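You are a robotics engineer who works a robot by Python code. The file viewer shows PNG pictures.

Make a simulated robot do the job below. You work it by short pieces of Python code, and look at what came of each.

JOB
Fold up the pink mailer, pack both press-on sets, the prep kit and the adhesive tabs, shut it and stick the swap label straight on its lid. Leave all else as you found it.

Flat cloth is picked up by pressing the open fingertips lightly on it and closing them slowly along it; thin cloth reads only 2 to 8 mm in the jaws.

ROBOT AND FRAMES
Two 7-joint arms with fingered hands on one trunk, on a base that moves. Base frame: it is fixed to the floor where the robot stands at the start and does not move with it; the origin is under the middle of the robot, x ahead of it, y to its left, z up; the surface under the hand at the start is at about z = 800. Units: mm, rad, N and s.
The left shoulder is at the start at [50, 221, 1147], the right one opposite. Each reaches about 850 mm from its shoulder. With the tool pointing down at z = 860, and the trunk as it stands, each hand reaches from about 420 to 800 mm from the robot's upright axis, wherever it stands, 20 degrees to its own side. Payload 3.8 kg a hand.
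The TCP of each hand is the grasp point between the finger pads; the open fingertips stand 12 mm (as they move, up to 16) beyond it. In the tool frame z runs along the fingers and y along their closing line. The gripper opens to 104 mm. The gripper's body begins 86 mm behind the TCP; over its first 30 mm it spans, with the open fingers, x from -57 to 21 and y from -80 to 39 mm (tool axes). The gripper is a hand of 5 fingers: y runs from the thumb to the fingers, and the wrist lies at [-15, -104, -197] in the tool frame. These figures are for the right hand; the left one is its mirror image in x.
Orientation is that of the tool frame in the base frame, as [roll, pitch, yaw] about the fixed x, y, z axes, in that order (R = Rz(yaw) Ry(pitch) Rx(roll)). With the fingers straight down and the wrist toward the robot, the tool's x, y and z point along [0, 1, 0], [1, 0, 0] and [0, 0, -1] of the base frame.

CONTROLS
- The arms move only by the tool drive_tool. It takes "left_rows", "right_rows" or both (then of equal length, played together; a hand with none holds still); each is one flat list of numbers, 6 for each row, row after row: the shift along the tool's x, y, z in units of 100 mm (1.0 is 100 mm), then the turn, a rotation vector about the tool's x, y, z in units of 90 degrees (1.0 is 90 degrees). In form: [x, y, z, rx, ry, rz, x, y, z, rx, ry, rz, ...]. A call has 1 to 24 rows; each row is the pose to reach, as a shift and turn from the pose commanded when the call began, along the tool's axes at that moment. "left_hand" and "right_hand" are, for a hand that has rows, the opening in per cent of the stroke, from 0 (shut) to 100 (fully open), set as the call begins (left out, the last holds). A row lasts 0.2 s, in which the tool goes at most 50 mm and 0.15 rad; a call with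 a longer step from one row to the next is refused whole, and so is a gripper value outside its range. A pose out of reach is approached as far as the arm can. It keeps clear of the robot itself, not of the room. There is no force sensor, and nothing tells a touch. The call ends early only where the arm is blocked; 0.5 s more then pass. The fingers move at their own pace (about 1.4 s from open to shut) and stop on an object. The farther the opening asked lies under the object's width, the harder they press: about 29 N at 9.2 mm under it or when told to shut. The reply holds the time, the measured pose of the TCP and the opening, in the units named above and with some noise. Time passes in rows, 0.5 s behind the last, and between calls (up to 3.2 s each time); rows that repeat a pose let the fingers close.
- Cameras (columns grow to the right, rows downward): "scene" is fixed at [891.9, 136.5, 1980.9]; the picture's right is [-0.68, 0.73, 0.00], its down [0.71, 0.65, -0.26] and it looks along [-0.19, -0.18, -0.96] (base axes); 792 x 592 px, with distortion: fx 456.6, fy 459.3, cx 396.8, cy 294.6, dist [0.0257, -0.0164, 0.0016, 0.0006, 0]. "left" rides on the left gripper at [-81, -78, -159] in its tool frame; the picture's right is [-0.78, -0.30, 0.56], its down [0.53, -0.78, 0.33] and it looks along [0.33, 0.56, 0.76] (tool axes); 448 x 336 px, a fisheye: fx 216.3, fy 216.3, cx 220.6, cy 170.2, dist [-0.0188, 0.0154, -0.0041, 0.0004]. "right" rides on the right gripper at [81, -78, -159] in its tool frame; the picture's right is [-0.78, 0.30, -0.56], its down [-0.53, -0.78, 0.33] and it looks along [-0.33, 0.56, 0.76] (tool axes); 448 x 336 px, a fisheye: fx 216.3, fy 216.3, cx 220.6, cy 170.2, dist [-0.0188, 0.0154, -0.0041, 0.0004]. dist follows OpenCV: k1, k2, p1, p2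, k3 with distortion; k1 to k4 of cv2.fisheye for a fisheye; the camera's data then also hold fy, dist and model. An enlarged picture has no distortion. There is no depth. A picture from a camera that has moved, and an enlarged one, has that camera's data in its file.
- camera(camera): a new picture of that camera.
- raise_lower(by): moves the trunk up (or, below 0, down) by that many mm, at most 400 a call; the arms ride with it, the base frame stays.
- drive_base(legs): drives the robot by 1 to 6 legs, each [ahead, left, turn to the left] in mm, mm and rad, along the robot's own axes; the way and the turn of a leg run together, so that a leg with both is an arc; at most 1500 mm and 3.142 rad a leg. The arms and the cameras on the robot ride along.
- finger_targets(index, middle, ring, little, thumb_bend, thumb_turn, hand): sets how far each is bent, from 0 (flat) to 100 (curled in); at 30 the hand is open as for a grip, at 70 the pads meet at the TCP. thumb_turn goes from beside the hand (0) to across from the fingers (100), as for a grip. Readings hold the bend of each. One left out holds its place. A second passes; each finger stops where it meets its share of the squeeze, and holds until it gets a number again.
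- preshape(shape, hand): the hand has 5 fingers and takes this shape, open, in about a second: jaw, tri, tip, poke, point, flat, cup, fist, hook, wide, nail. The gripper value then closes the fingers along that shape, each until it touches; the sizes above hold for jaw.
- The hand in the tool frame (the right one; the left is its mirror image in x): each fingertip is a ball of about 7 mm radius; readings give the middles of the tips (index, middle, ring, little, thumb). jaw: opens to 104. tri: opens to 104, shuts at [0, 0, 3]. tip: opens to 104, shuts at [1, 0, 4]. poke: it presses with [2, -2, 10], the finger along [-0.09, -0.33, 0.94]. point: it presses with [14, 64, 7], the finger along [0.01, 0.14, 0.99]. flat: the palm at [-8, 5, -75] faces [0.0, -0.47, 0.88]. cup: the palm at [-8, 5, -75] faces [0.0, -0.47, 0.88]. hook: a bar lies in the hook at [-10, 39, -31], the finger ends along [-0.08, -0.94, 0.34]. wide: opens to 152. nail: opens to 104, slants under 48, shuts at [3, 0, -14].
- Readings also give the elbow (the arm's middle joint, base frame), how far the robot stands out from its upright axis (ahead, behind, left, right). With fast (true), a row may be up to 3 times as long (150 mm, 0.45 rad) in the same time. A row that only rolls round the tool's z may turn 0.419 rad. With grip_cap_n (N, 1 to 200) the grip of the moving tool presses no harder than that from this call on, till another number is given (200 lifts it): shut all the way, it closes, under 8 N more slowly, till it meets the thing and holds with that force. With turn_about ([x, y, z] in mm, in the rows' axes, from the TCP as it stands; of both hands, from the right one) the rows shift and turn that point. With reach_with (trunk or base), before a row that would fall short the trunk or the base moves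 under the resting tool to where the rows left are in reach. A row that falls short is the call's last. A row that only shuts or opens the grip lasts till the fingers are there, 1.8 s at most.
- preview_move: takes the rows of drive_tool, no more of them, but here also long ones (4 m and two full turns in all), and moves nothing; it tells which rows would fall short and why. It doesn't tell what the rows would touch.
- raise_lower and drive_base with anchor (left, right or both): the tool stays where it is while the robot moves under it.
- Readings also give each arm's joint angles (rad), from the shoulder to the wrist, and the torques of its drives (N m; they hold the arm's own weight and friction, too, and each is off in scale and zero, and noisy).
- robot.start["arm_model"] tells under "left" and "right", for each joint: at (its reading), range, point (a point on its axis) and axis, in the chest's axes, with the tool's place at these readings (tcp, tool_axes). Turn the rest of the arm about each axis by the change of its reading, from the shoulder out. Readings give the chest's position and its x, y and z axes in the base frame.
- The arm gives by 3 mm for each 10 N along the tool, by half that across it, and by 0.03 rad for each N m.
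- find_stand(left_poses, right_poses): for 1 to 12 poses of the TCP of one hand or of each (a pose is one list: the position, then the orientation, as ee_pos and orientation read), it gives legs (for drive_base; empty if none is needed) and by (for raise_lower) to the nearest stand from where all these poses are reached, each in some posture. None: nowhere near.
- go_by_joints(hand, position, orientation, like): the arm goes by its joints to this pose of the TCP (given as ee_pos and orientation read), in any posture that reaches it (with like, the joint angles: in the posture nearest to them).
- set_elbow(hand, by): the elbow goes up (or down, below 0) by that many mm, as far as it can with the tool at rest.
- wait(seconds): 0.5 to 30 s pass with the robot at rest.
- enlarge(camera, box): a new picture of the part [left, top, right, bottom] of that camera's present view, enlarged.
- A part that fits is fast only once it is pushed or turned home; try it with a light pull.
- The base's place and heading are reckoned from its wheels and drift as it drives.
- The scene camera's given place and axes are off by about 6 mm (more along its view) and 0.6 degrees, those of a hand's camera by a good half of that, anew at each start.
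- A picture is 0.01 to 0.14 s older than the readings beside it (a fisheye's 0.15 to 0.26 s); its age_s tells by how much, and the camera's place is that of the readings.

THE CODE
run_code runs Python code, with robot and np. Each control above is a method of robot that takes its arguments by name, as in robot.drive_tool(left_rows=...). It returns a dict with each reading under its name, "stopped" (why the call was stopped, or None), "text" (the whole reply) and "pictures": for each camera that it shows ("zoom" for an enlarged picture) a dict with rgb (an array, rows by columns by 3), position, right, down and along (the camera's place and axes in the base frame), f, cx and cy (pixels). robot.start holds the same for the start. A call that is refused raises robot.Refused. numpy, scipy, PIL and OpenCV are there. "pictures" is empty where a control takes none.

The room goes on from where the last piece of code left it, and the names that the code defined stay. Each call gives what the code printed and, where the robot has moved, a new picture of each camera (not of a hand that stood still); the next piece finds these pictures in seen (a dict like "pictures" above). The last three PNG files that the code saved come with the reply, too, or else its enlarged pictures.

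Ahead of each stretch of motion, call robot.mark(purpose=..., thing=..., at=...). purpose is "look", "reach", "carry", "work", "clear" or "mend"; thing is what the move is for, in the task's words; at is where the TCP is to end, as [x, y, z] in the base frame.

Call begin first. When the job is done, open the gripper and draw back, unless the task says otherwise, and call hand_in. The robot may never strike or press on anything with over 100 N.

Request:
begin()

```text
The code runs in /workdir/runs/start0.
clock: 0.0
left_ee_pos: [468.9, 190.5, 1058.1]
left_orientation: [3.14, 0.0, 1.572]
left_opening: 103.6
left_shape: jaw
left_bend: [30.0, 30.0, 30.0, 30.0, 30.0, 97.0]
left_fingertips: [[-6.0, 57.8, 3.8], [10.5, 58.9, 3.2], [27.8, 59.5, -0.4], [41.8, 57.0, -19.5], [0.0, -59.1, 1.5]]
left_joint angles: [1.005, 0.682, -0.393, 2.21, 0.803, -2.009, 0.745]
left_joint torques: [8.08, 2.8, 6.34, 1.26, -0.77, 0.76, -0.07]
left_elbow: [244.1, 395.0, 1019.1]
right_ee_pos: [512.0, -135.9, 1024.8]
right_orientation: [-3.141, 0.001, 1.571]
right_opening: 103.7
right_shape: jaw
right_bend: [30.0, 30.0, 30.0, 30.0, 30.0, 97.0]
right_fingertips: [[5.7, 58.1, 3.3], [-11.3, 59.2, 3.8], [-27.8, 58.4, -0.2], [-43.7, 57.2, -19.5], [0.7, -58.6, 1.8]]
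right_joint angles: [1.386, 0.815, -0.981, 2.061, -2.203, 1.674, -2.124]
right_joint torques: [12.54, 0.36, 6.36, 1.62, -0.63, -0.42, 0.02]
right_elbow: [262.7, -417.9, 1092.2]
trunk travel left (down, up): [-225.0, 231.0]
robot x, y, heading: [2.4, 2.6, 0.002]
stands out: [587.0, 357.0, 473.0, 491.0]
chest position: [10.5, 0.3, 1152.5]
chest axes: [[0.99, 0.0, -0.1411], [0.0, 1.0, 0.0], [0.1411, 0.0, 0.99]]
at 0 s; pictures: scene, right, left
```

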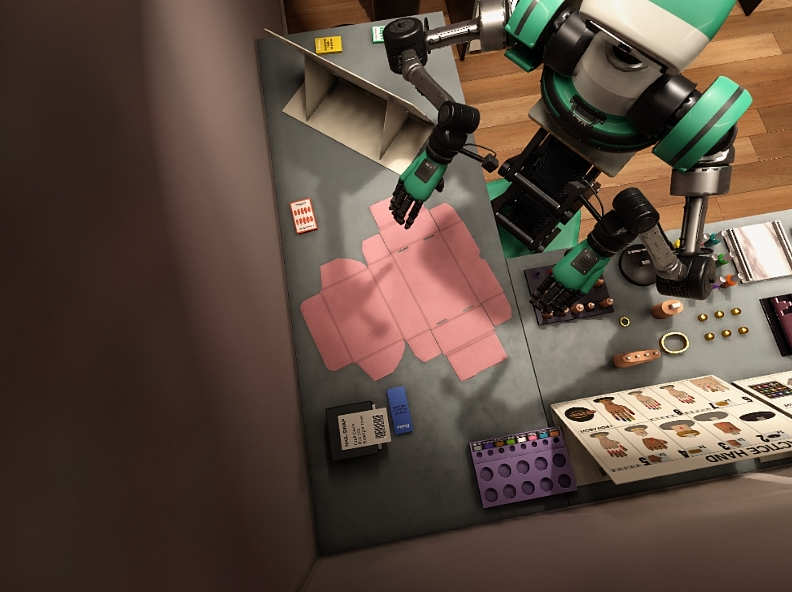

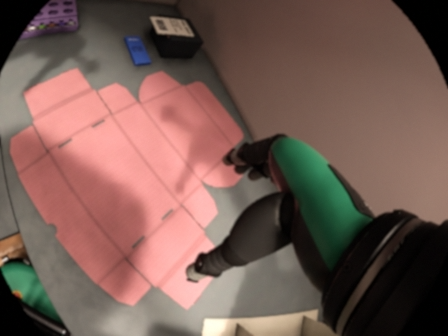

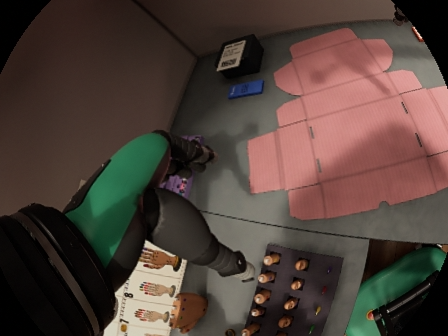

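```python
import numpy as np, cv2, json
from PIL import Image
print(robot.start.keys())
for k,v in robot.start.items():
    if k!='pictures': print(k, v)
for c,p in robot.start['pictures'].items():
    print(c,{k:v for k,v in p.items() if k!='rgb'})
r=robot.enlarge(camera='scene',box=[280,180,530,400])
r=robot.enlarge(camera='scene',box=[260,10,460,190])
r=robot.enlarge(camera='scene',box=[310,370,440,480])
```

```text
dict_keys(['stopped', 'text', 'clock', 'left_ee_pos', 'left_orientation', 'left_opening', 'left_shape', 'left_bend', 'left_fingertips', 'left_joint angles', 'left_joint torques', 'left_elbow', 'right_ee_pos', 'right_orientation', 'right_opening', 'right_shape', 'right_bend', 'right_fingertips', 'right_joint angles', 'right_joint torques', 'right_elbow', 'trunk travel left (down, up)', 'robot x, y, heading', 'stands out', 'chest position', 'chest axes', 'pictures', 'arm_model'])
stopped None
text clock: 0.0
left_ee_pos: [468.9, 190.5, 1058.1]
left_orientation: [3.14, 0.0, 1.572]
left_opening: 103.6
left_shape: jaw
left_bend: [30.0, 30.0, 30.0, 30.0, 30.0, 97.0]
left_fingertips: [[-6.0, 57.8, 3.8], [10.5, 58.9, 3.2], [27.8, 59.5, -0.4], [41.8, 57.0, -19.5], [0.0, -59.1, 1.5]]
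left_joint angles: [1.005, 0.682, -0.393, 2.21, 0.803, -2.009, 0.745]
left_joint torques: [8.08, 2.8, 6.34, 1.26, -0.77, 0.76, -0.07]
left_elbow: [244.1, 395.0, 1019.1]
right_ee_pos: [512.0, -135.9, 1024.8]
right_orientation: [-3.141, 0.001, 1.571]
right_opening: 103.7
right_shape: jaw
right_bend: [30.0, 30.0, 30.0, 30.0, 30.0, 97.0]
right_fingertips: [[5.7, 58.1, 3.3], [-11.3, 59.2, 3.8], [-27.8, 58.4, -0.2], [-43.7, 57.2, -19.5], [0.7, -58.6, 1.8]]
right_joint angles: [1.386, 0.815, -0.981, 2.061, -2.203, 1.674, -2.124]
right_joint torques: [12.54, 0.36, 6.36, 1.62, -0.63, -0.42, 0.02]
right_elbow: [262.7, -417.9, 1092.2]
trunk travel left (down, up): [-225.0, 231.0]
robot x, y, heading: [2.4, 2.6, 0.002]
stands out: [587.0, 357.0, 473.0, 491.0]
chest position: [10.5, 0.3, 1152.5]
chest axes: [[0.99, 0.0, -0.1411], [0.0, 1.0, 0.0], [0.1411, 0.0, 0.99]]
clock 0.0
left_ee_pos [468.9, 190.5, 1058.1]
left_orientation [3.14, 0.0, 1.572]
left_opening 103.6
left_shape jaw
left_bend [30.0, 30.0, 30.0, 30.0, 30.0, 97.0]
left_fingertips [[-6.0, 57.8, 3.8], [10.5, 58.9, 3.2], [27.8, 59.5, -0.4], [41.8, 57.0, -19.5], [0.0, -59.1, 1.5]]
left_joint angles [1.005, 0.682, -0.393, 2.21, 0.803, -2.009, 0.745]
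left_joint torques [8.08, 2.8, 6.34, 1.26, -0.77, 0.76, -0.07]
left_elbow [244.1, 395.0, 1019.1]
right_ee_pos [512.0, -135.9, 1024.8]
right_orientation [-3.141, 0.001, 1.571]
right_opening 103.7
right_shape jaw
right_bend [30.0, 30.0, 30.0, 30.0, 30.0, 97.0]
right_fingertips [[5.7, 58.1, 3.3], [-11.3, 59.2, 3.8], [-27.8, 58.4, -0.2], [-43.7, 57.2, -19.5], [0.7, -58.6, 1.8]]
right_joint angles [1.386, 0.815, -0.981, 2.061, -2.203, 1.674, -2.124]
right_joint torques [12.54, 0.36, 6.36, 1.62, -0.63, -0.42, 0.02]
right_elbow [262.7, -417.9, 1092.2]
trunk travel left (down, up) [-225.0, 231.0]
robot x, y, heading [2.4, 2.6, 0.002]
stands out [587.0, 357.0, 473.0, 491.0]
chest position [10.5, 0.3, 1152.5]
chest axes [[0.99, 0.0, -0.1411], [0.0, 1.0, 0.0], [0.1411, 0.0, 0.99]]
arm_model {'left': {'at': [1.00566, 0.68225, -0.3927, 2.20959, 0.80303, -2.00835, 0.74543], 'range': [[-1.15192, 2.96706], [-0.40143, 2.56563], [-2.56563, 2.56563], [0.03491, 2.51327], [-2.86234, 2.86234], [-2.00713, 2.00713], [-3.00197, 3.00197]], 'point': [[39.7, 152.1, 0.2], [39.7, 221.1, 0.2], [97.1, 276.3, -36.2], [251.8, 396.5, -101.8], [297.5, 341.7, -19.3], [335.3, 204.7, 152.5], [374.3, 204.7, 113.7]], 'axis': [[0.0, -1.0, 0.0], [0.5353, 0.0, 0.8447], [-0.6556, -0.6306, 0.4154], [0.2873, -0.717, -0.6351], [-0.1698, 0.6144, -0.7705], [-0.4786, -0.7349, -0.4805], [-0.7084, -0.0002, 0.7059]], 'slides': [False, False, False, False, False, False, False], 'tcp': [466.5, 189.7, -28.1], 'tool_axes': [[-0.0001, 1.0, 0.0001], [0.99, 0.0001, 0.1409], [0.1409, 0.0001, -0.99]]}, 'right': {'at': [1.38632, 0.81472, -0.98105, 2.06211, -2.20226, 1.67464, -2.12459], 'range': [[-1.15192, 2.96706], [-0.40143, 2.56563], [-2.56563, 2.56563], [0.03491, 2.51327], [-2.86234, 2.86234], [-2.00713, 2.00713], [-3.00197, 3.00197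]], 'point': [[39.7, -152.1, 0.2], [39.7, -221.1, 0.2], [98.8, -284.9, -10.8], [257.2, -416.7, -23.6], [315.6, -338.9, 25.8], [381.5, -150.3, 124.7], [420.5, -150.3, 85.9]], 'axis': [[0.0, -1.0, 0.0], [-0.1832, 0.0, -0.9831], [0.6744, -0.7276, -0.1257], [-0.2455, -0.3815, 0.8911], [0.2958, 0.846, 0.4437], [-0.6002, 0.5259, -0.6026], [0.7085, -0.0001, -0.7057]], 'slides': [False, False, False, False, False, False, False], 'tcp': [512.8, -135.3, -55.8], 'tool_axes': [[0.0001, 1.0, 0.0], [0.99, -0.0001, 0.1411], [0.1411, -0.0001, -0.99]]}}
scene {'position': array([ 891.9,  136.5, 1980.9]), 'right': array([-0.6787,  0.7344,  0.    ]), 'down': array([ 0.7086,  0.6548, -0.263 ]), 'along': array([-0.1931, -0.1785, -0.9648]), 'f': 456.6, 'cx': 396.8, 'cy': 294.6, 'fy': 459.3, 'dist': array([ 0.0257, -0.0164,  0.0016,  0.0006,  0.    ]), 'model': 'radial', 'age_s': 0.037}
right {'position': array([ 432.3,  -53.5, 1183.3]), 'right': array([ 0.2964, -0.7756,  0.5573]), 'down': array([-0.7764, -0.5356, -0.3324]), 'along': array([ 0.5563, -0.3341, -0.7608]), 'f': 216.3, 'cx': 220.6, 'cy': 170.2, 'fy': 216.3, 'dist': array([-0.0188,  0.0154, -0.0041,  0.0004]), 'model': 'fisheye', 'age_s': 0.229}
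left {'position': array([ 391.2,  108.4, 1218. ]), 'right': array([-0.2965, -0.7759, -0.5569]), 'down': array([-0.7776,  0.5346, -0.3308]), 'along': array([ 0.5544,  0.3349, -0.7619]), 'f': 216.3, 'cx': 220.6, 'cy': 170.2, 'fy': 216.3, 'dist': array([-0.0188,  0.0154, -0.0041,  0.0004]), 'model': 'fisheye', 'age_s': 0.235}
at 0 s; pictures: 002_zoom.png, 003_zoom.png, 004_zoom.png
```

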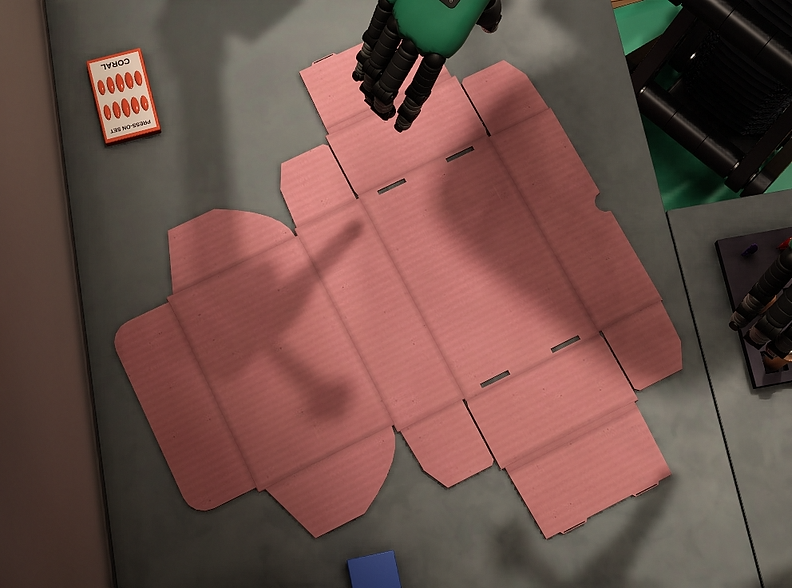

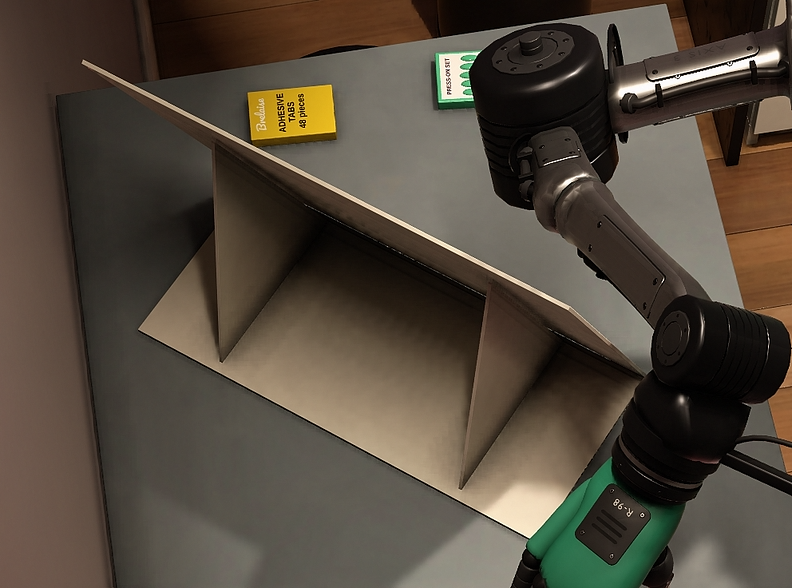

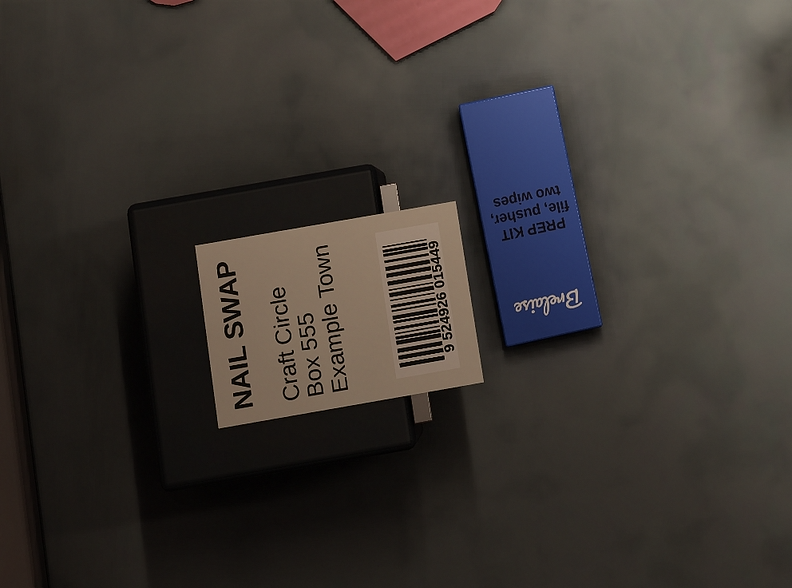

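```python
lib = r'''
import numpy as np, cv2
from PIL import Image
from scipy.spatial.transform import Rotation as Rot
def camR(p): return np.array([p['right'],p['down'],p['along']],float)
def proj(p,P):
    P=np.atleast_2d(np.array(P,float))
    c=(P-np.array(p['position']))@camR(p).T
    fx=p['f']; fy=p.get('fy',fx); m=p.get('model',None); d=p.get('dist',None)
    if m=='fisheye':
        r=np.hypot(c[:,0],c[:,1]); th=np.arctan2(r,c[:,2])
        td=th*(1+d[0]*th**2+d[1]*th**4+d[2]*th**6+d[3]*th**8)
        s=td/np.maximum(r,1e-9); x=c[:,0]*s; y=c[:,1]*s
    else:
        x=c[:,0]/c[:,2]; y=c[:,1]/c[:,2]
        if d is not None:
            r2=x*x+y*y; k=1+d[0]*r2+d[1]*r2*r2+d[4]*r2**3
            x,y=x*k+2*d[2]*x*y+d[3]*(r2+2*x*x), y*k+d[2]*(r2+2*y*y)+2*d[3]*x*y
    return np.stack([fx*x+p['cx'],fy*y+p['cy']],1)
def ray(p,uv):
    uv=np.atleast_2d(np.array(uv,float)); fx=p['f']; fy=p.get('fy',fx); m=p.get('model',None); d=p.get('dist',None)
    x=(uv[:,0]-p['cx'])/fx; y=(uv[:,1]-p['cy'])/fy
    if m=='fisheye':
        td=np.hypot(x,y); th=td.copy()
        for i in range(20): th=td/(1+d[0]*th**2+d[1]*th**4+d[2]*th**6+d[3]*th**8)
        s=np.sin(th)/np.maximum(td,1e-9); c=np.stack([x*s,y*s,np.cos(th)],1)
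    else:
        if d is not None:
            x0,y0=x.copy(),y.copy()
            for i in range(20):
                r2=x*x+y*y; k=1+d[0]*r2+d[1]*r2*r2+d[4]*r2**3
                x=(x0-(2*d[2]*x*y+d[3]*(r2+2*x*x)))/k; y=(y0-(d[2]*(r2+2*y*y)+2*d[3]*x*y))/k
        c=np.stack([x,y,np.ones_like(x)],1)
    v=c@np.linalg.inv(camR(p)).T
    return v/np.linalg.norm(v,axis=1,keepdims=True)
def back(p,uv,z):
    v=ray(p,uv); o=np.array(p['position'],float)
    t=(z-o[2])/v[:,2]
    return o+v*t[:,None]
def tri(obs):
    A=np.zeros((3,3)); b=np.zeros(3)
    for p,uv in obs:
        v=ray(p,uv)[0]; M=np.eye(3)-np.outer(v,v); A+=M; b+=M@np.array(p['position'])
    X=np.linalg.solve(A,b)
    res=[np.linalg.norm(np.cross(ray(p,uv)[0],X-np.array(p['position']))) for p,uv in obs]
    return X,np.round(res,1)
def ortho(p,x0,x1,y0,y1,z,s=1.0,grid=50):
    # picture: up = +x, left = +y
    xs=np.arange(x1,x0,-1/s); ys=np.arange(y1,y0,-1/s)
    X,Y=np.meshgrid(xs,ys,indexing='ij')
    uv=proj(p,np.stack([X.ravel(),Y.ravel(),np.full(X.size,z)],1)).astype(np.float32)
    im=cv2.remap(np.ascontiguousarray(p['rgb']),uv[:,0].reshape(X.shape),uv[:,1].reshape(X.shape),cv2.INTER_CUBIC)
    if grid:
        for x in range(int(np.ceil(x0/grid)*grid),int(x1),grid):
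            r=int((x1-x)*s); cv2.line(im,(0,r),(8,r),(255,255,0),1); cv2.putText(im,str(x),(10,r+4),0,0.35,(255,255,0),1)
            for y in range(int(np.ceil(y0/grid)*grid),int(y1),grid):
                cv2.circle(im,(int((y1-y)*s),r),1,(0,255,255),-1)
        for y in range(int(np.ceil(y0/grid)*grid),int(y1),grid):
            c=int((y1-y)*s); cv2.line(im,(c,0),(c,8),(255,255,0),1); cv2.putText(im,str(y),(c-12,20),0,0.35,(255,255,0),1)
    return im
def save(im,name): Image.fromarray(im).save(name)
def zoom(cam,box): return robot.enlarge(camera=cam,box=[int(b) for b in box])['pictures']['zoom']
'''
open('lib.py','w').write(lib); exec(lib)
S0=robot.start['pictures']
im=ortho(S0['scene'],-150,1300,-900,800,800,0.7,100)
save(im,'o.png')
```

```text
at 0 s; pictures: o.png
```

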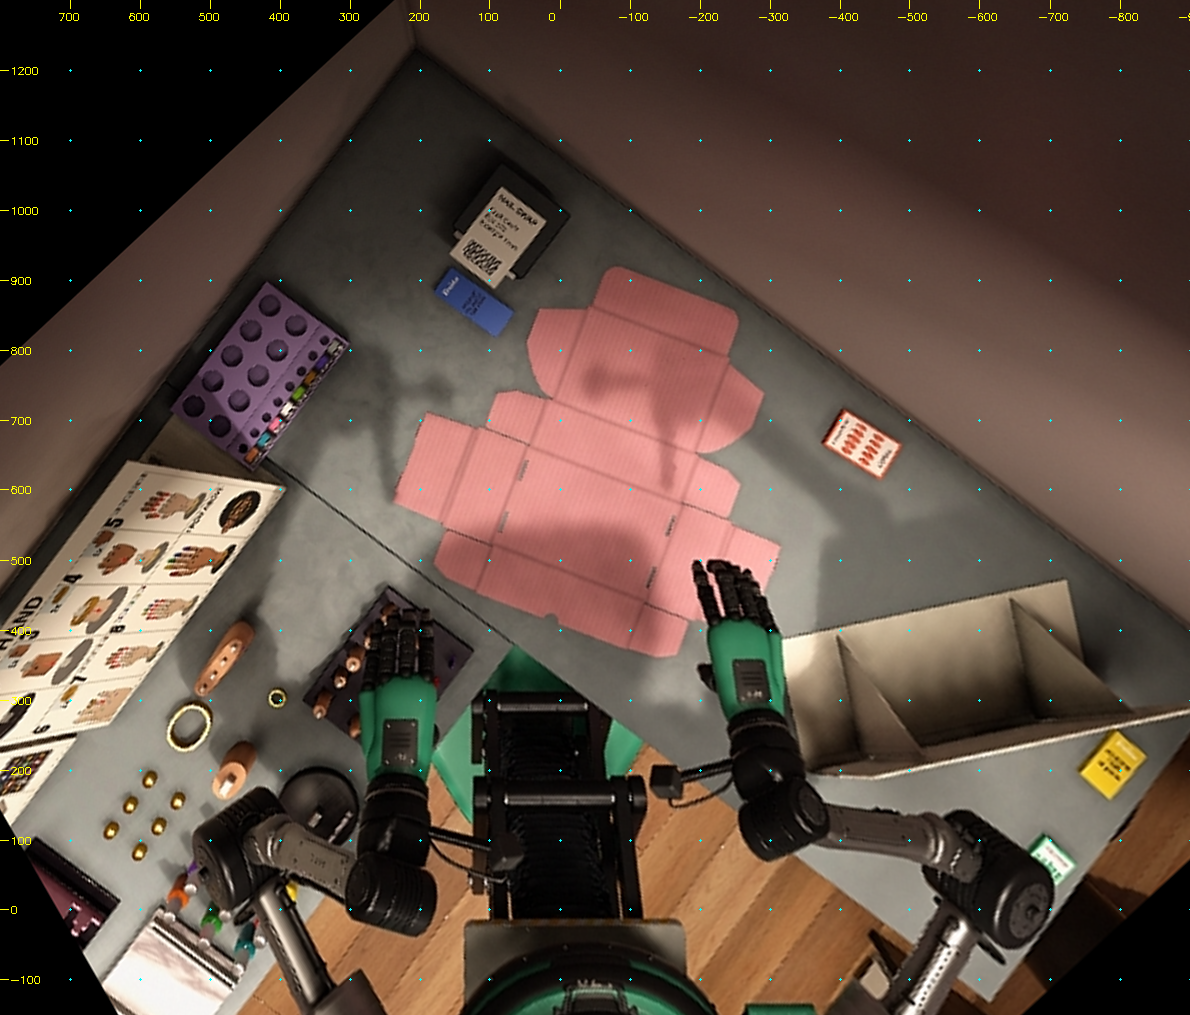

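```python
Z={}
Z['r1']=zoom('right',[0,50,260,320])
Z['l1']=zoom('left',[230,10,448,230])
Z['l2']=zoom('left',[200,20,290,110])
for k in Z: print(k,Z[k]['rgb'].shape,{a:b for a,b in Z[k].items() if a!='rgb'})
```

```text
r1 (448, 448, 3) {'position': array([ 432.3,  -53.5, 1183.3]), 'right': array([ 0.2964, -0.7756,  0.5573]), 'down': array([-0.7764, -0.5356, -0.3324]), 'along': array([ 0.5563, -0.3341, -0.7608]), 'f': 104.4, 'cx': 223.8, 'cy': 223.8, 'age_s': 0.229}
l1 (448, 448, 3) {'position': array([ 391.2,  108.4, 1218. ]), 'right': array([-0.2965, -0.7759, -0.5569]), 'down': array([-0.7776,  0.5346, -0.3308]), 'along': array([ 0.5544,  0.3349, -0.7619]), 'f': 169.9, 'cx': 83.5, 'cy': 364.1, 'age_s': 0.235}
l2 (448, 448, 3) {'position': array([ 391.2,  108.4, 1218. ]), 'right': array([-0.2965, -0.7759, -0.5569]), 'down': array([-0.7776,  0.5346, -0.3308]), 'along': array([ 0.5544,  0.3349, -0.7619]), 'f': 755.8, 'cx': 113.9, 'cy': 665.0, 'age_s': 0.235}
at 0 s; pictures: 005_zoom.png, 006_zoom.png, 007_zoom.png
```

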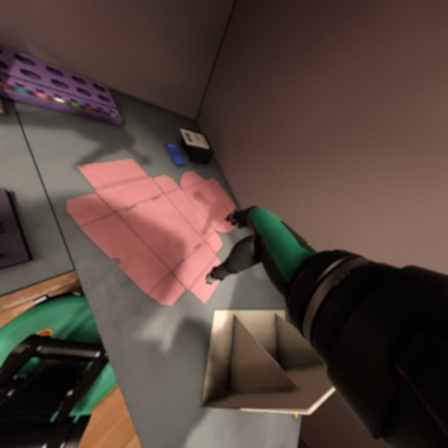

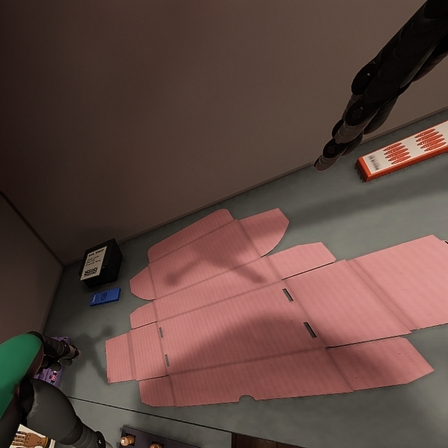

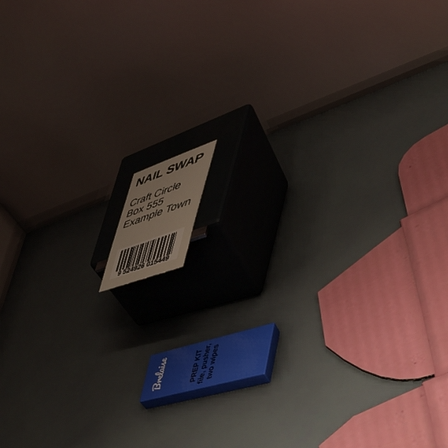

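```python
lib2=r'''
def orthoF(ps,O,ang,u0,u1,v0,v1,z,s=2.0,grid=20,lab=True):
    # frame: a = unit at angle ang (up in picture, u), b = left (v)
    a=np.array([np.cos(ang),np.sin(ang)]); b=np.array([-a[1],a[0]])
    us=np.arange(u1,u0,-1/s); vs=np.arange(v1,v0,-1/s)
    U,V=np.meshgrid(us,vs,indexing='ij')
    XY=np.array(O)[:2]+U.ravel()[:,None]*a+V.ravel()[:,None]*b
    P=np.c_[XY,np.full(len(XY),z)]
    out=np.zeros(U.shape+(3,),np.uint8); best=np.full(U.shape,-1e9)
    for p in (ps if isinstance(ps,list) else [ps]):
        uv=proj(p,P).astype(np.float32); h,w=p['rgb'].shape[:2]
        front=((P-p['position'])@np.array(p['along'])>0)
        m=np.minimum(np.minimum(uv[:,0],w-1-uv[:,0]),np.minimum(uv[:,1],h-1-uv[:,1])); m[~front]=-1; m=m.reshape(U.shape)
        im=cv2.remap(np.ascontiguousarray(p['rgb']),uv[:,0].reshape(U.shape),uv[:,1].reshape(U.shape),cv2.INTER_CUBIC)
        k=(m>best)&(m>0); out[k]=im[k]; best[k]=m[k]
    if grid:
        for x in range(int(np.ceil(u0/grid)*grid),int(u1),grid):
            r=int(round((u1-x)*s)); cv2.line(out,(0,r),(8,r),(255,255,0),1); cv2.putText(out,str(x),(10,r+4),0,0.35,(255,255,0),1)
            for y in range(int(np.ceil(v0/grid)*grid),int(v1),grid):
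                cv2.circle(out,(int(round((v1-y)*s)),r),1,(0,255,255),-1)
        for y in range(int(np.ceil(v0/grid)*grid),int(v1),grid):
            c=int(round((v1-y)*s)); cv2.line(out,(c,0),(c,8),(255,255,0),1); cv2.putText(out,str(y),(c-12,20),0,0.35,(255,255,0),1)
    return out
'''
open('lib2.py','w').write(lib2); exec(lib2)
M0=[zoom('scene',[x,y,x+132,y+99]) for x in (290,385) for y in (190,250,300)]
print({a:b for a,b in M0[0].items() if a!='rgb'})
im=orthoF(M0,[535,-40],np.radians(-18.5),-190,400,-310,310,802,2.0,20)
save(im,'o.png')
```

```text
{'position': array([ 891.9,  136.5, 1980.9]), 'right': array([-0.6787,  0.7344,  0.    ]), 'down': array([ 0.7086,  0.6548, -0.263 ]), 'along': array([-0.1931, -0.1785, -0.9648]), 'f': 2727.9, 'cx': 639.3, 'cy': 621.0, 'age_s': 0.037}
at 0 s; pictures: o.png
```

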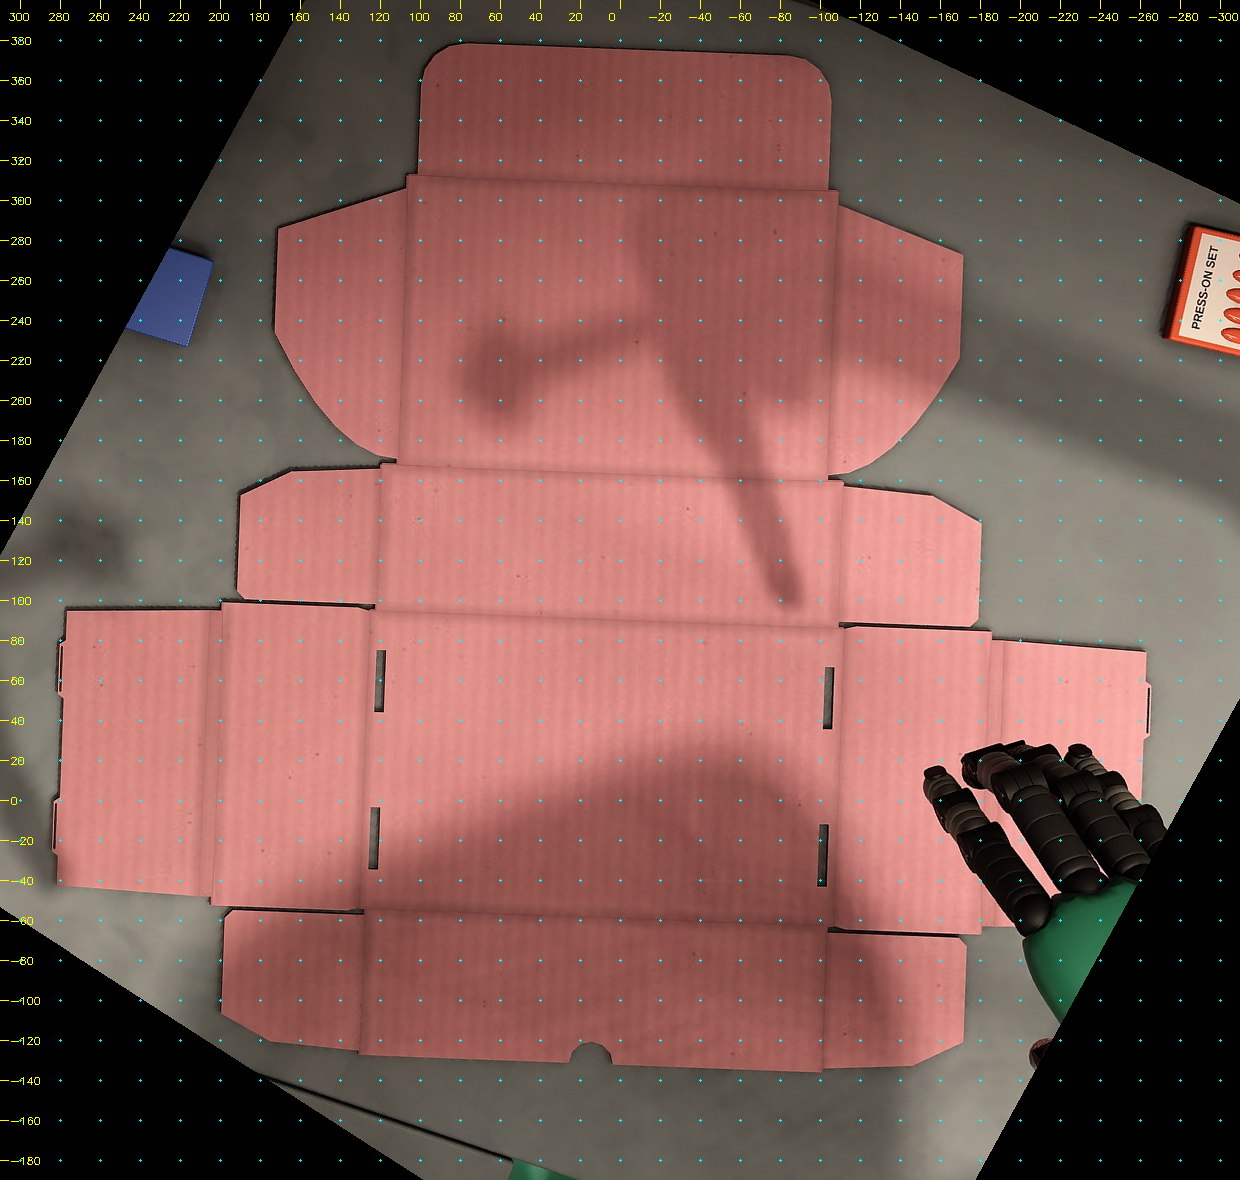

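```python
a0=np.radians(-18.5); A=np.array([np.cos(a0),np.sin(a0)]); B=np.array([-A[1],A[0]])
O=np.array([535,-40])+16*A+9.5*B; ang=np.radians(-20.6); print(O)
im=orthoF(M0,O,ang,-170,380,-300,300,802,2.0,20); save(im,'o.png')
L0=[zoom('left',[x,y,x+75,y+75]) for x in (240,290,340,373) for y in (15,65,115,160)]
im=orthoF(L0,O,ang,-170,380,-300,300,802,2.0,20); save(im,'o2.png')
R0=[zoom('right',[x,y,x+75,y+75]) for x in (5,60,115,175) for y in (60,120,180,240)]
im=orthoF(R0,O,ang,-170,380,-300,300,802,2.0,20); save(im,'o3.png')
```

```text
[553.18757272 -36.06779978]
at 0 s; pictures: o.png, o2.png, o3.png
```

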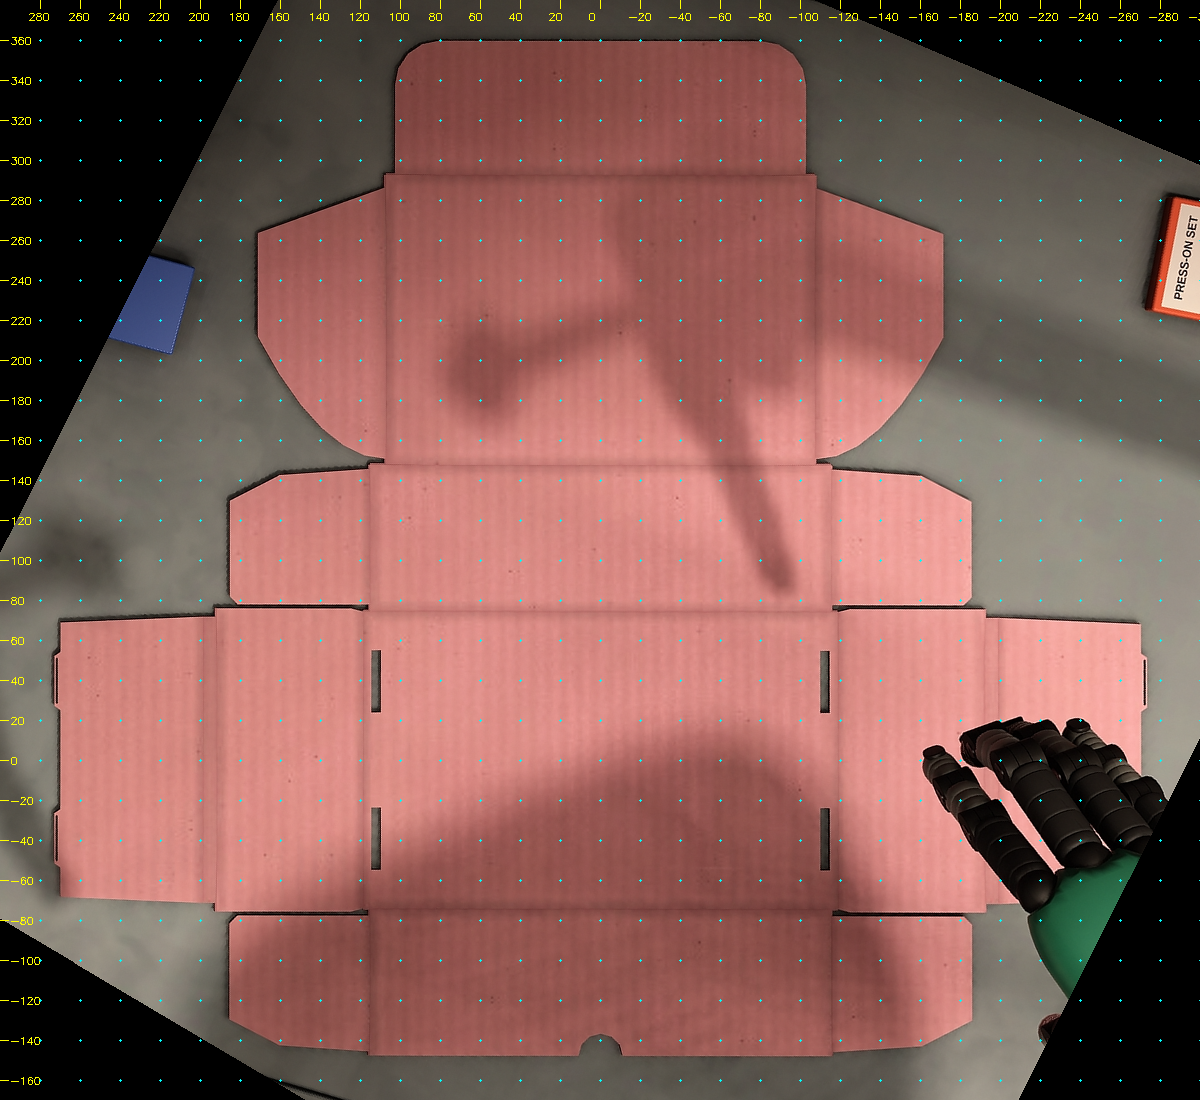

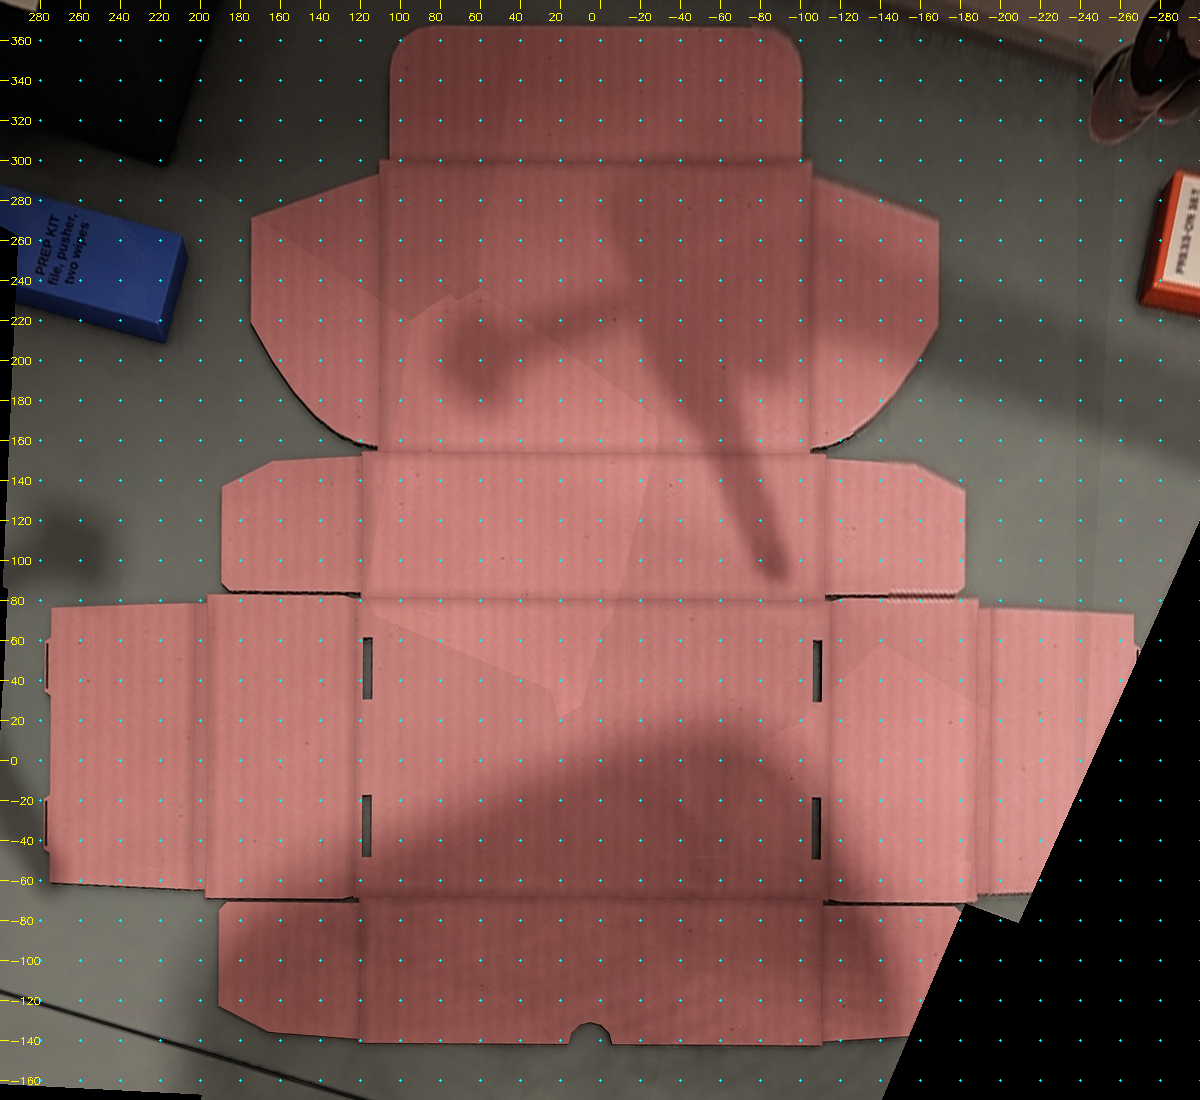

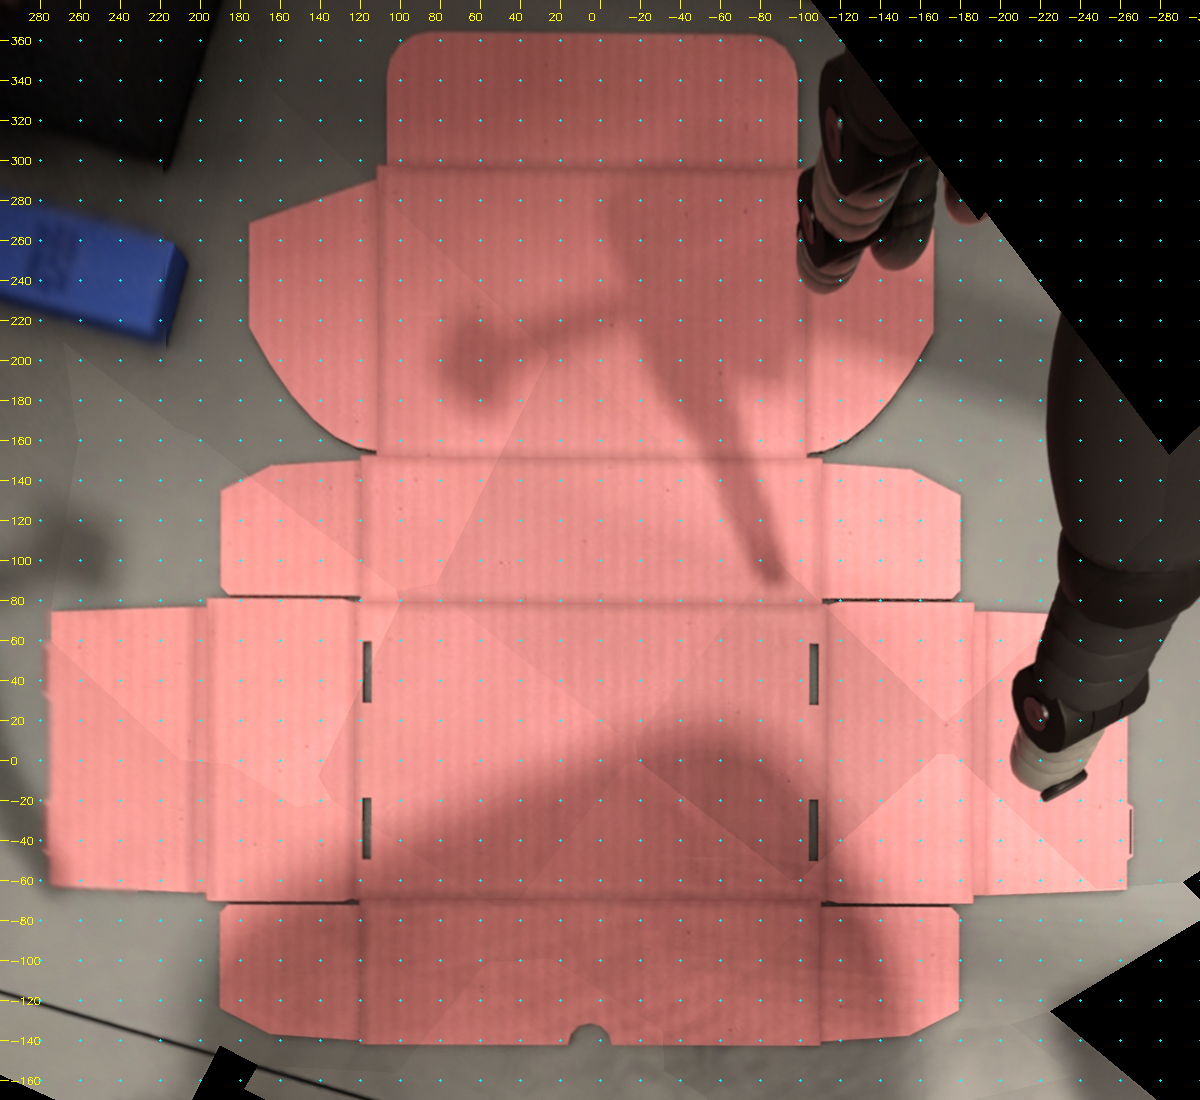

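```python
def W(u,v,z=802,O_=None,ang_=None):
    O_=O if O_ is None else O_; ang_=ang if ang_ is None else ang_
    a=np.array([np.cos(ang_),np.sin(ang_)]); b=np.array([-a[1],a[0]])
    return np.r_[O_[:2]+u*a+v*b,z]
def zat(cam,P,half,pics=None):
    p=(pics or cur)[cam]; uv=proj(p,P)[0]; h,w=p['rgb'].shape[:2]
    hy=half if cam!='scene' else half*0.75
    x=np.clip(uv[0],half,w-half); y=np.clip(uv[1],hy,h-hy)
    return zoom(cam,[x-half,y-hy,x+half,y+hy])
cur=S0
def tile(ps,n=3,sz=448):
    ims=[cv2.resize(p['rgb'] if isinstance(p,dict) else p,(sz,int(sz*(p['rgb'] if isinstance(p,dict) else p).shape[0]/(p['rgb'] if isinstance(p,dict) else p).shape[1])),interpolation=cv2.INTER_AREA) for p in ps]
    H=max(i.shape[0] for i in ims); ims=[np.pad(i,((0,H-i.shape[0]),(0,0),(0,0))) for i in ims]
    while len(ims)%n: ims.append(np.zeros_like(ims[0]))
    return np.vstack([np.hstack(ims[i:i+n]) for i in range(0,len(ims),n)])
ps=[zat('left',W(-140,0),20),zat('left',W(-70,180),20),zat('left',W(-30,272),20),zat('left',W(80,180),20),zat('left',W(-130,180),20),zat('right',W(-35,-265),20)]
save(tile(ps),'o.png')
ps=[zat('scene',W(-35,270),16),zat('scene',W(75,185),16),zat('scene',W(360,90),16),zat('scene',W(40,-270),16)]
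save(tile(ps,2,640),'o2.png')
ps=[zoom('left',[190,130,230,170]),zoom('left',[220,245,270,295]),zoom('left',[385,0,420,35]),zoom('right',[215,135,265,185]),zoom('right',[175,245,225,295]),zoom('left',[150,110,230,190])]
save(tile(ps),'o3.png')
```

```text
at 0 s; pictures: o.png, o2.png, o3.png
```

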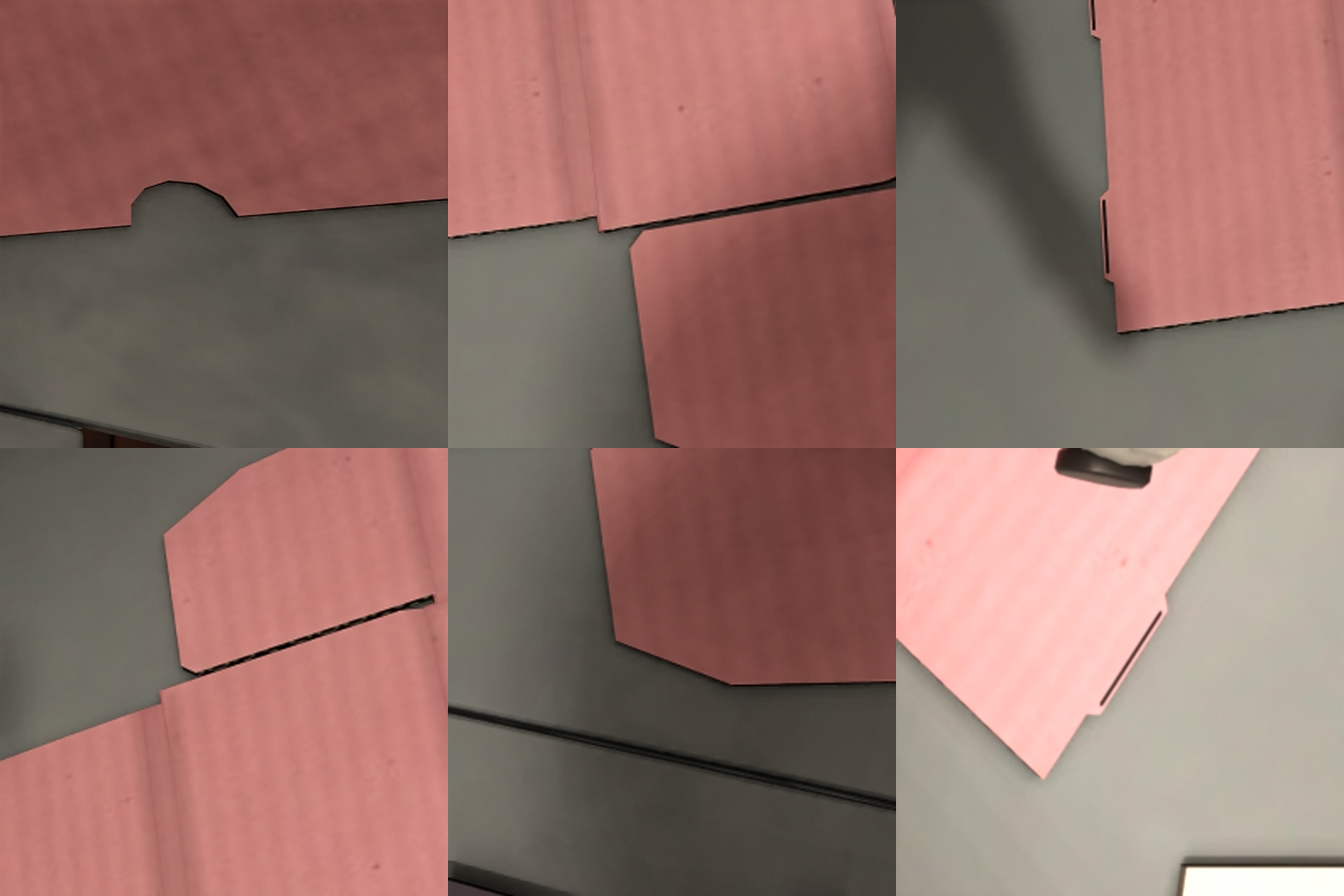

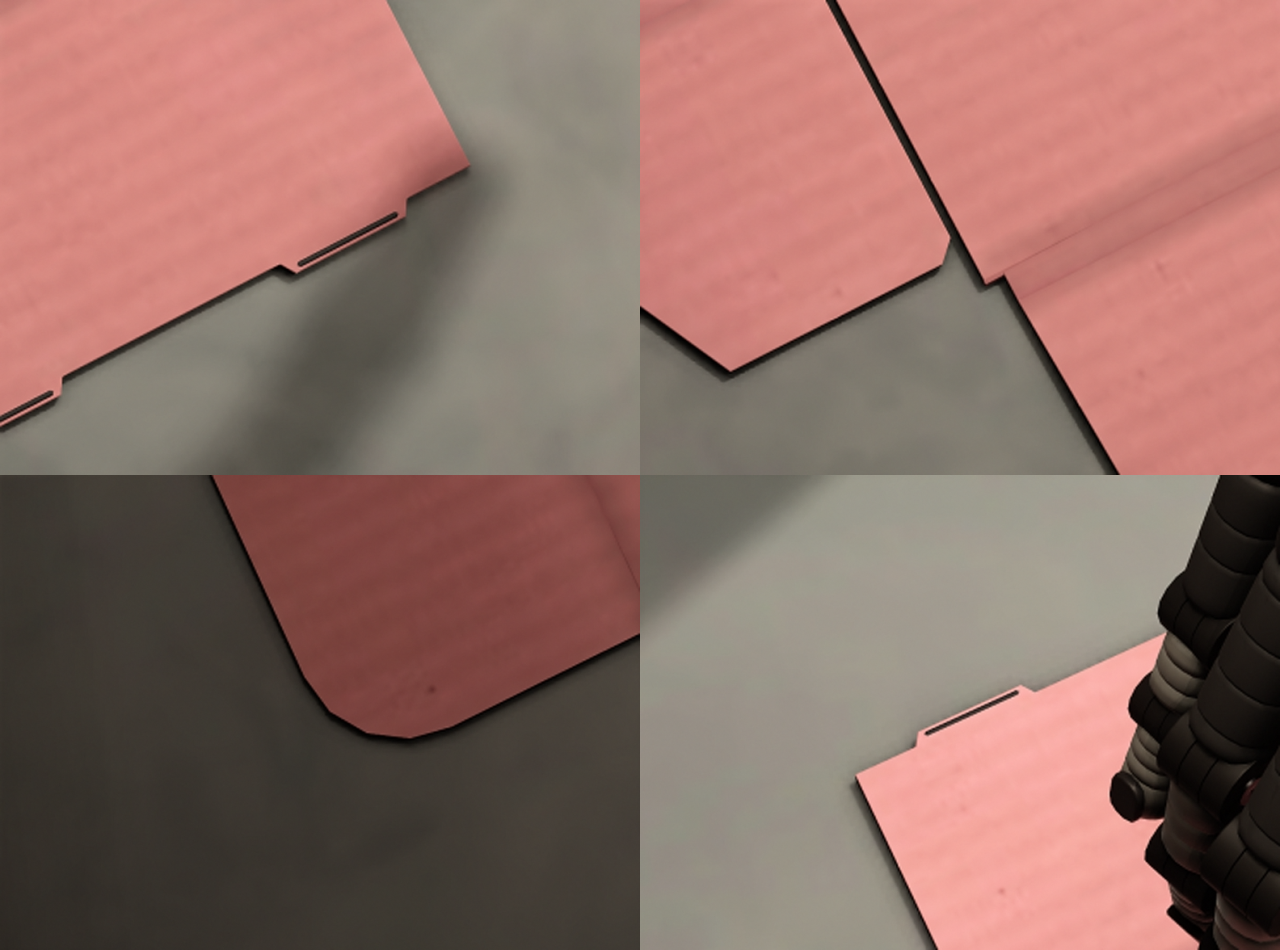

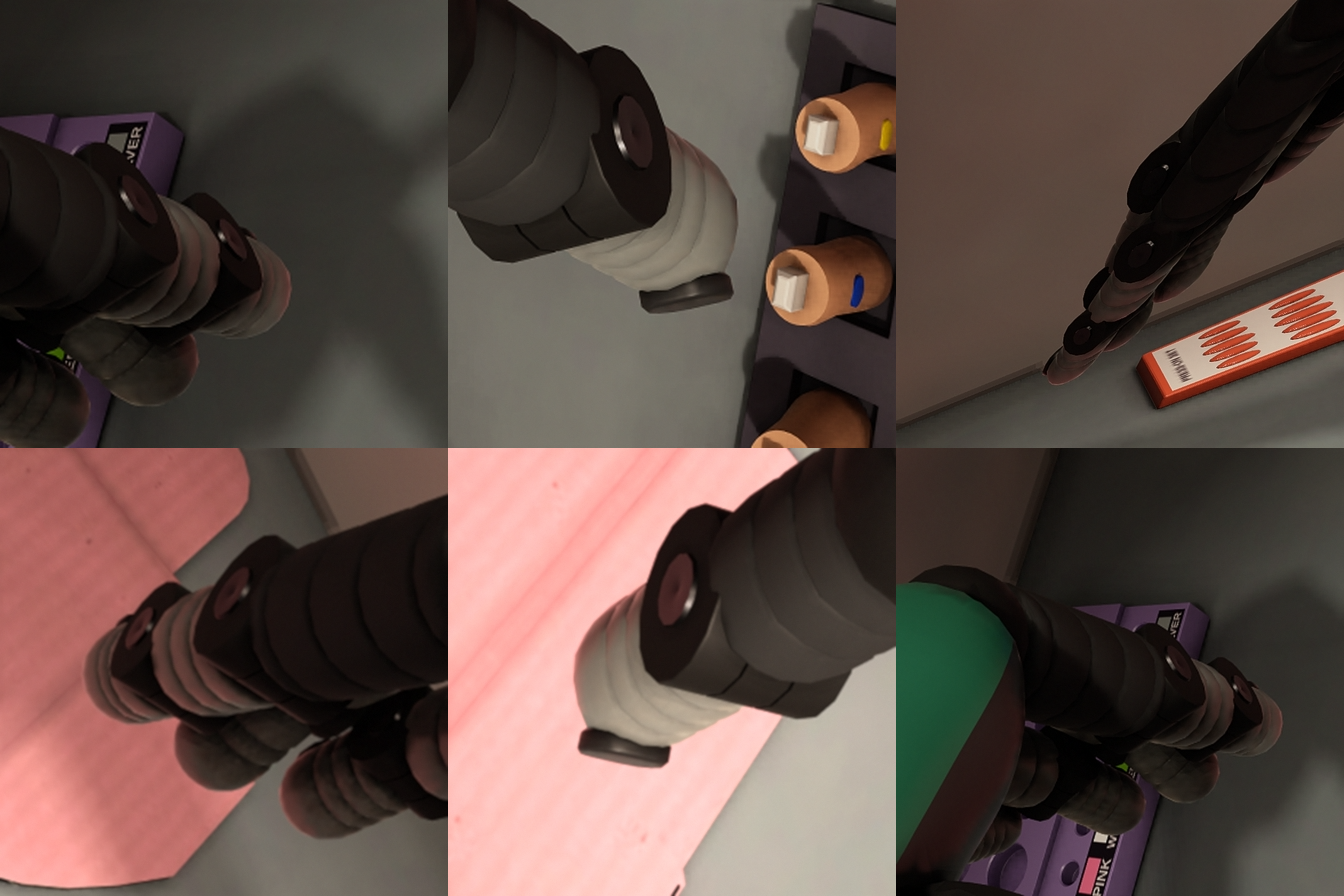

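```python
sc=S0['scene']
print('sign top near',tri([(sc,(413.3,103.8)),(Z['r1'],(311,412))]))
print('sign bottom near',tri([(sc,(435.6,125.3)),(Z['r1'],(203,405))]))
print('sign base corners',back(sc,[(281.5,111),(435.6,125.3)],802), back(Z['r1'],[(214,311),(203,405)],802))
for z in (1000,1050,1100): print(z,back(sc,[(264,29),(413.3,103.8)],z).round())
D1=zoom('scene',[315,375,425,470]); D2=zoom('left',[208,30,270,92]); D3=zoom('right',[135,5,210,80])
save(np.clip(D1['rgb']*1.8,0,255).astype('uint8'),'o.png')
save(cv2.resize(np.clip(np.hstack([D2['rgb'],D3['rgb']])*1.8,0,255).astype('uint8'),None,fx=1.5,fy=1.5),'o2.png')
D4=zoom('scene',[600,150,792,330]); save(D4['rgb'],'o3.png')
```

```text
sign top near (array([ 348.64868415, -316.36413   , 1064.33728037]), array([3.7, 3.7]))
sign bottom near (array([ 202.3643076 , -348.10398083,  800.92571314]), array([4.8, 4.8]))
sign base corners [[ 474.06141936 -719.7157358   802.        ]
 [ 197.38739939 -348.70382769  802.        ]] [[ 390.39024592 -301.19212396  802.        ]
 [ 208.59836101 -345.36836509  802.        ]]
1000 [[ 404. -790. 1000.]
 [ 306. -349. 1000.]]
1050 [[ 429. -742. 1050.]
 [ 336. -324. 1050.]]
1100 [[ 454. -695. 1100.]
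 [ 366. -300. 1100.]]
at 0 s; pictures: o.png, o2.png, o3.png
```

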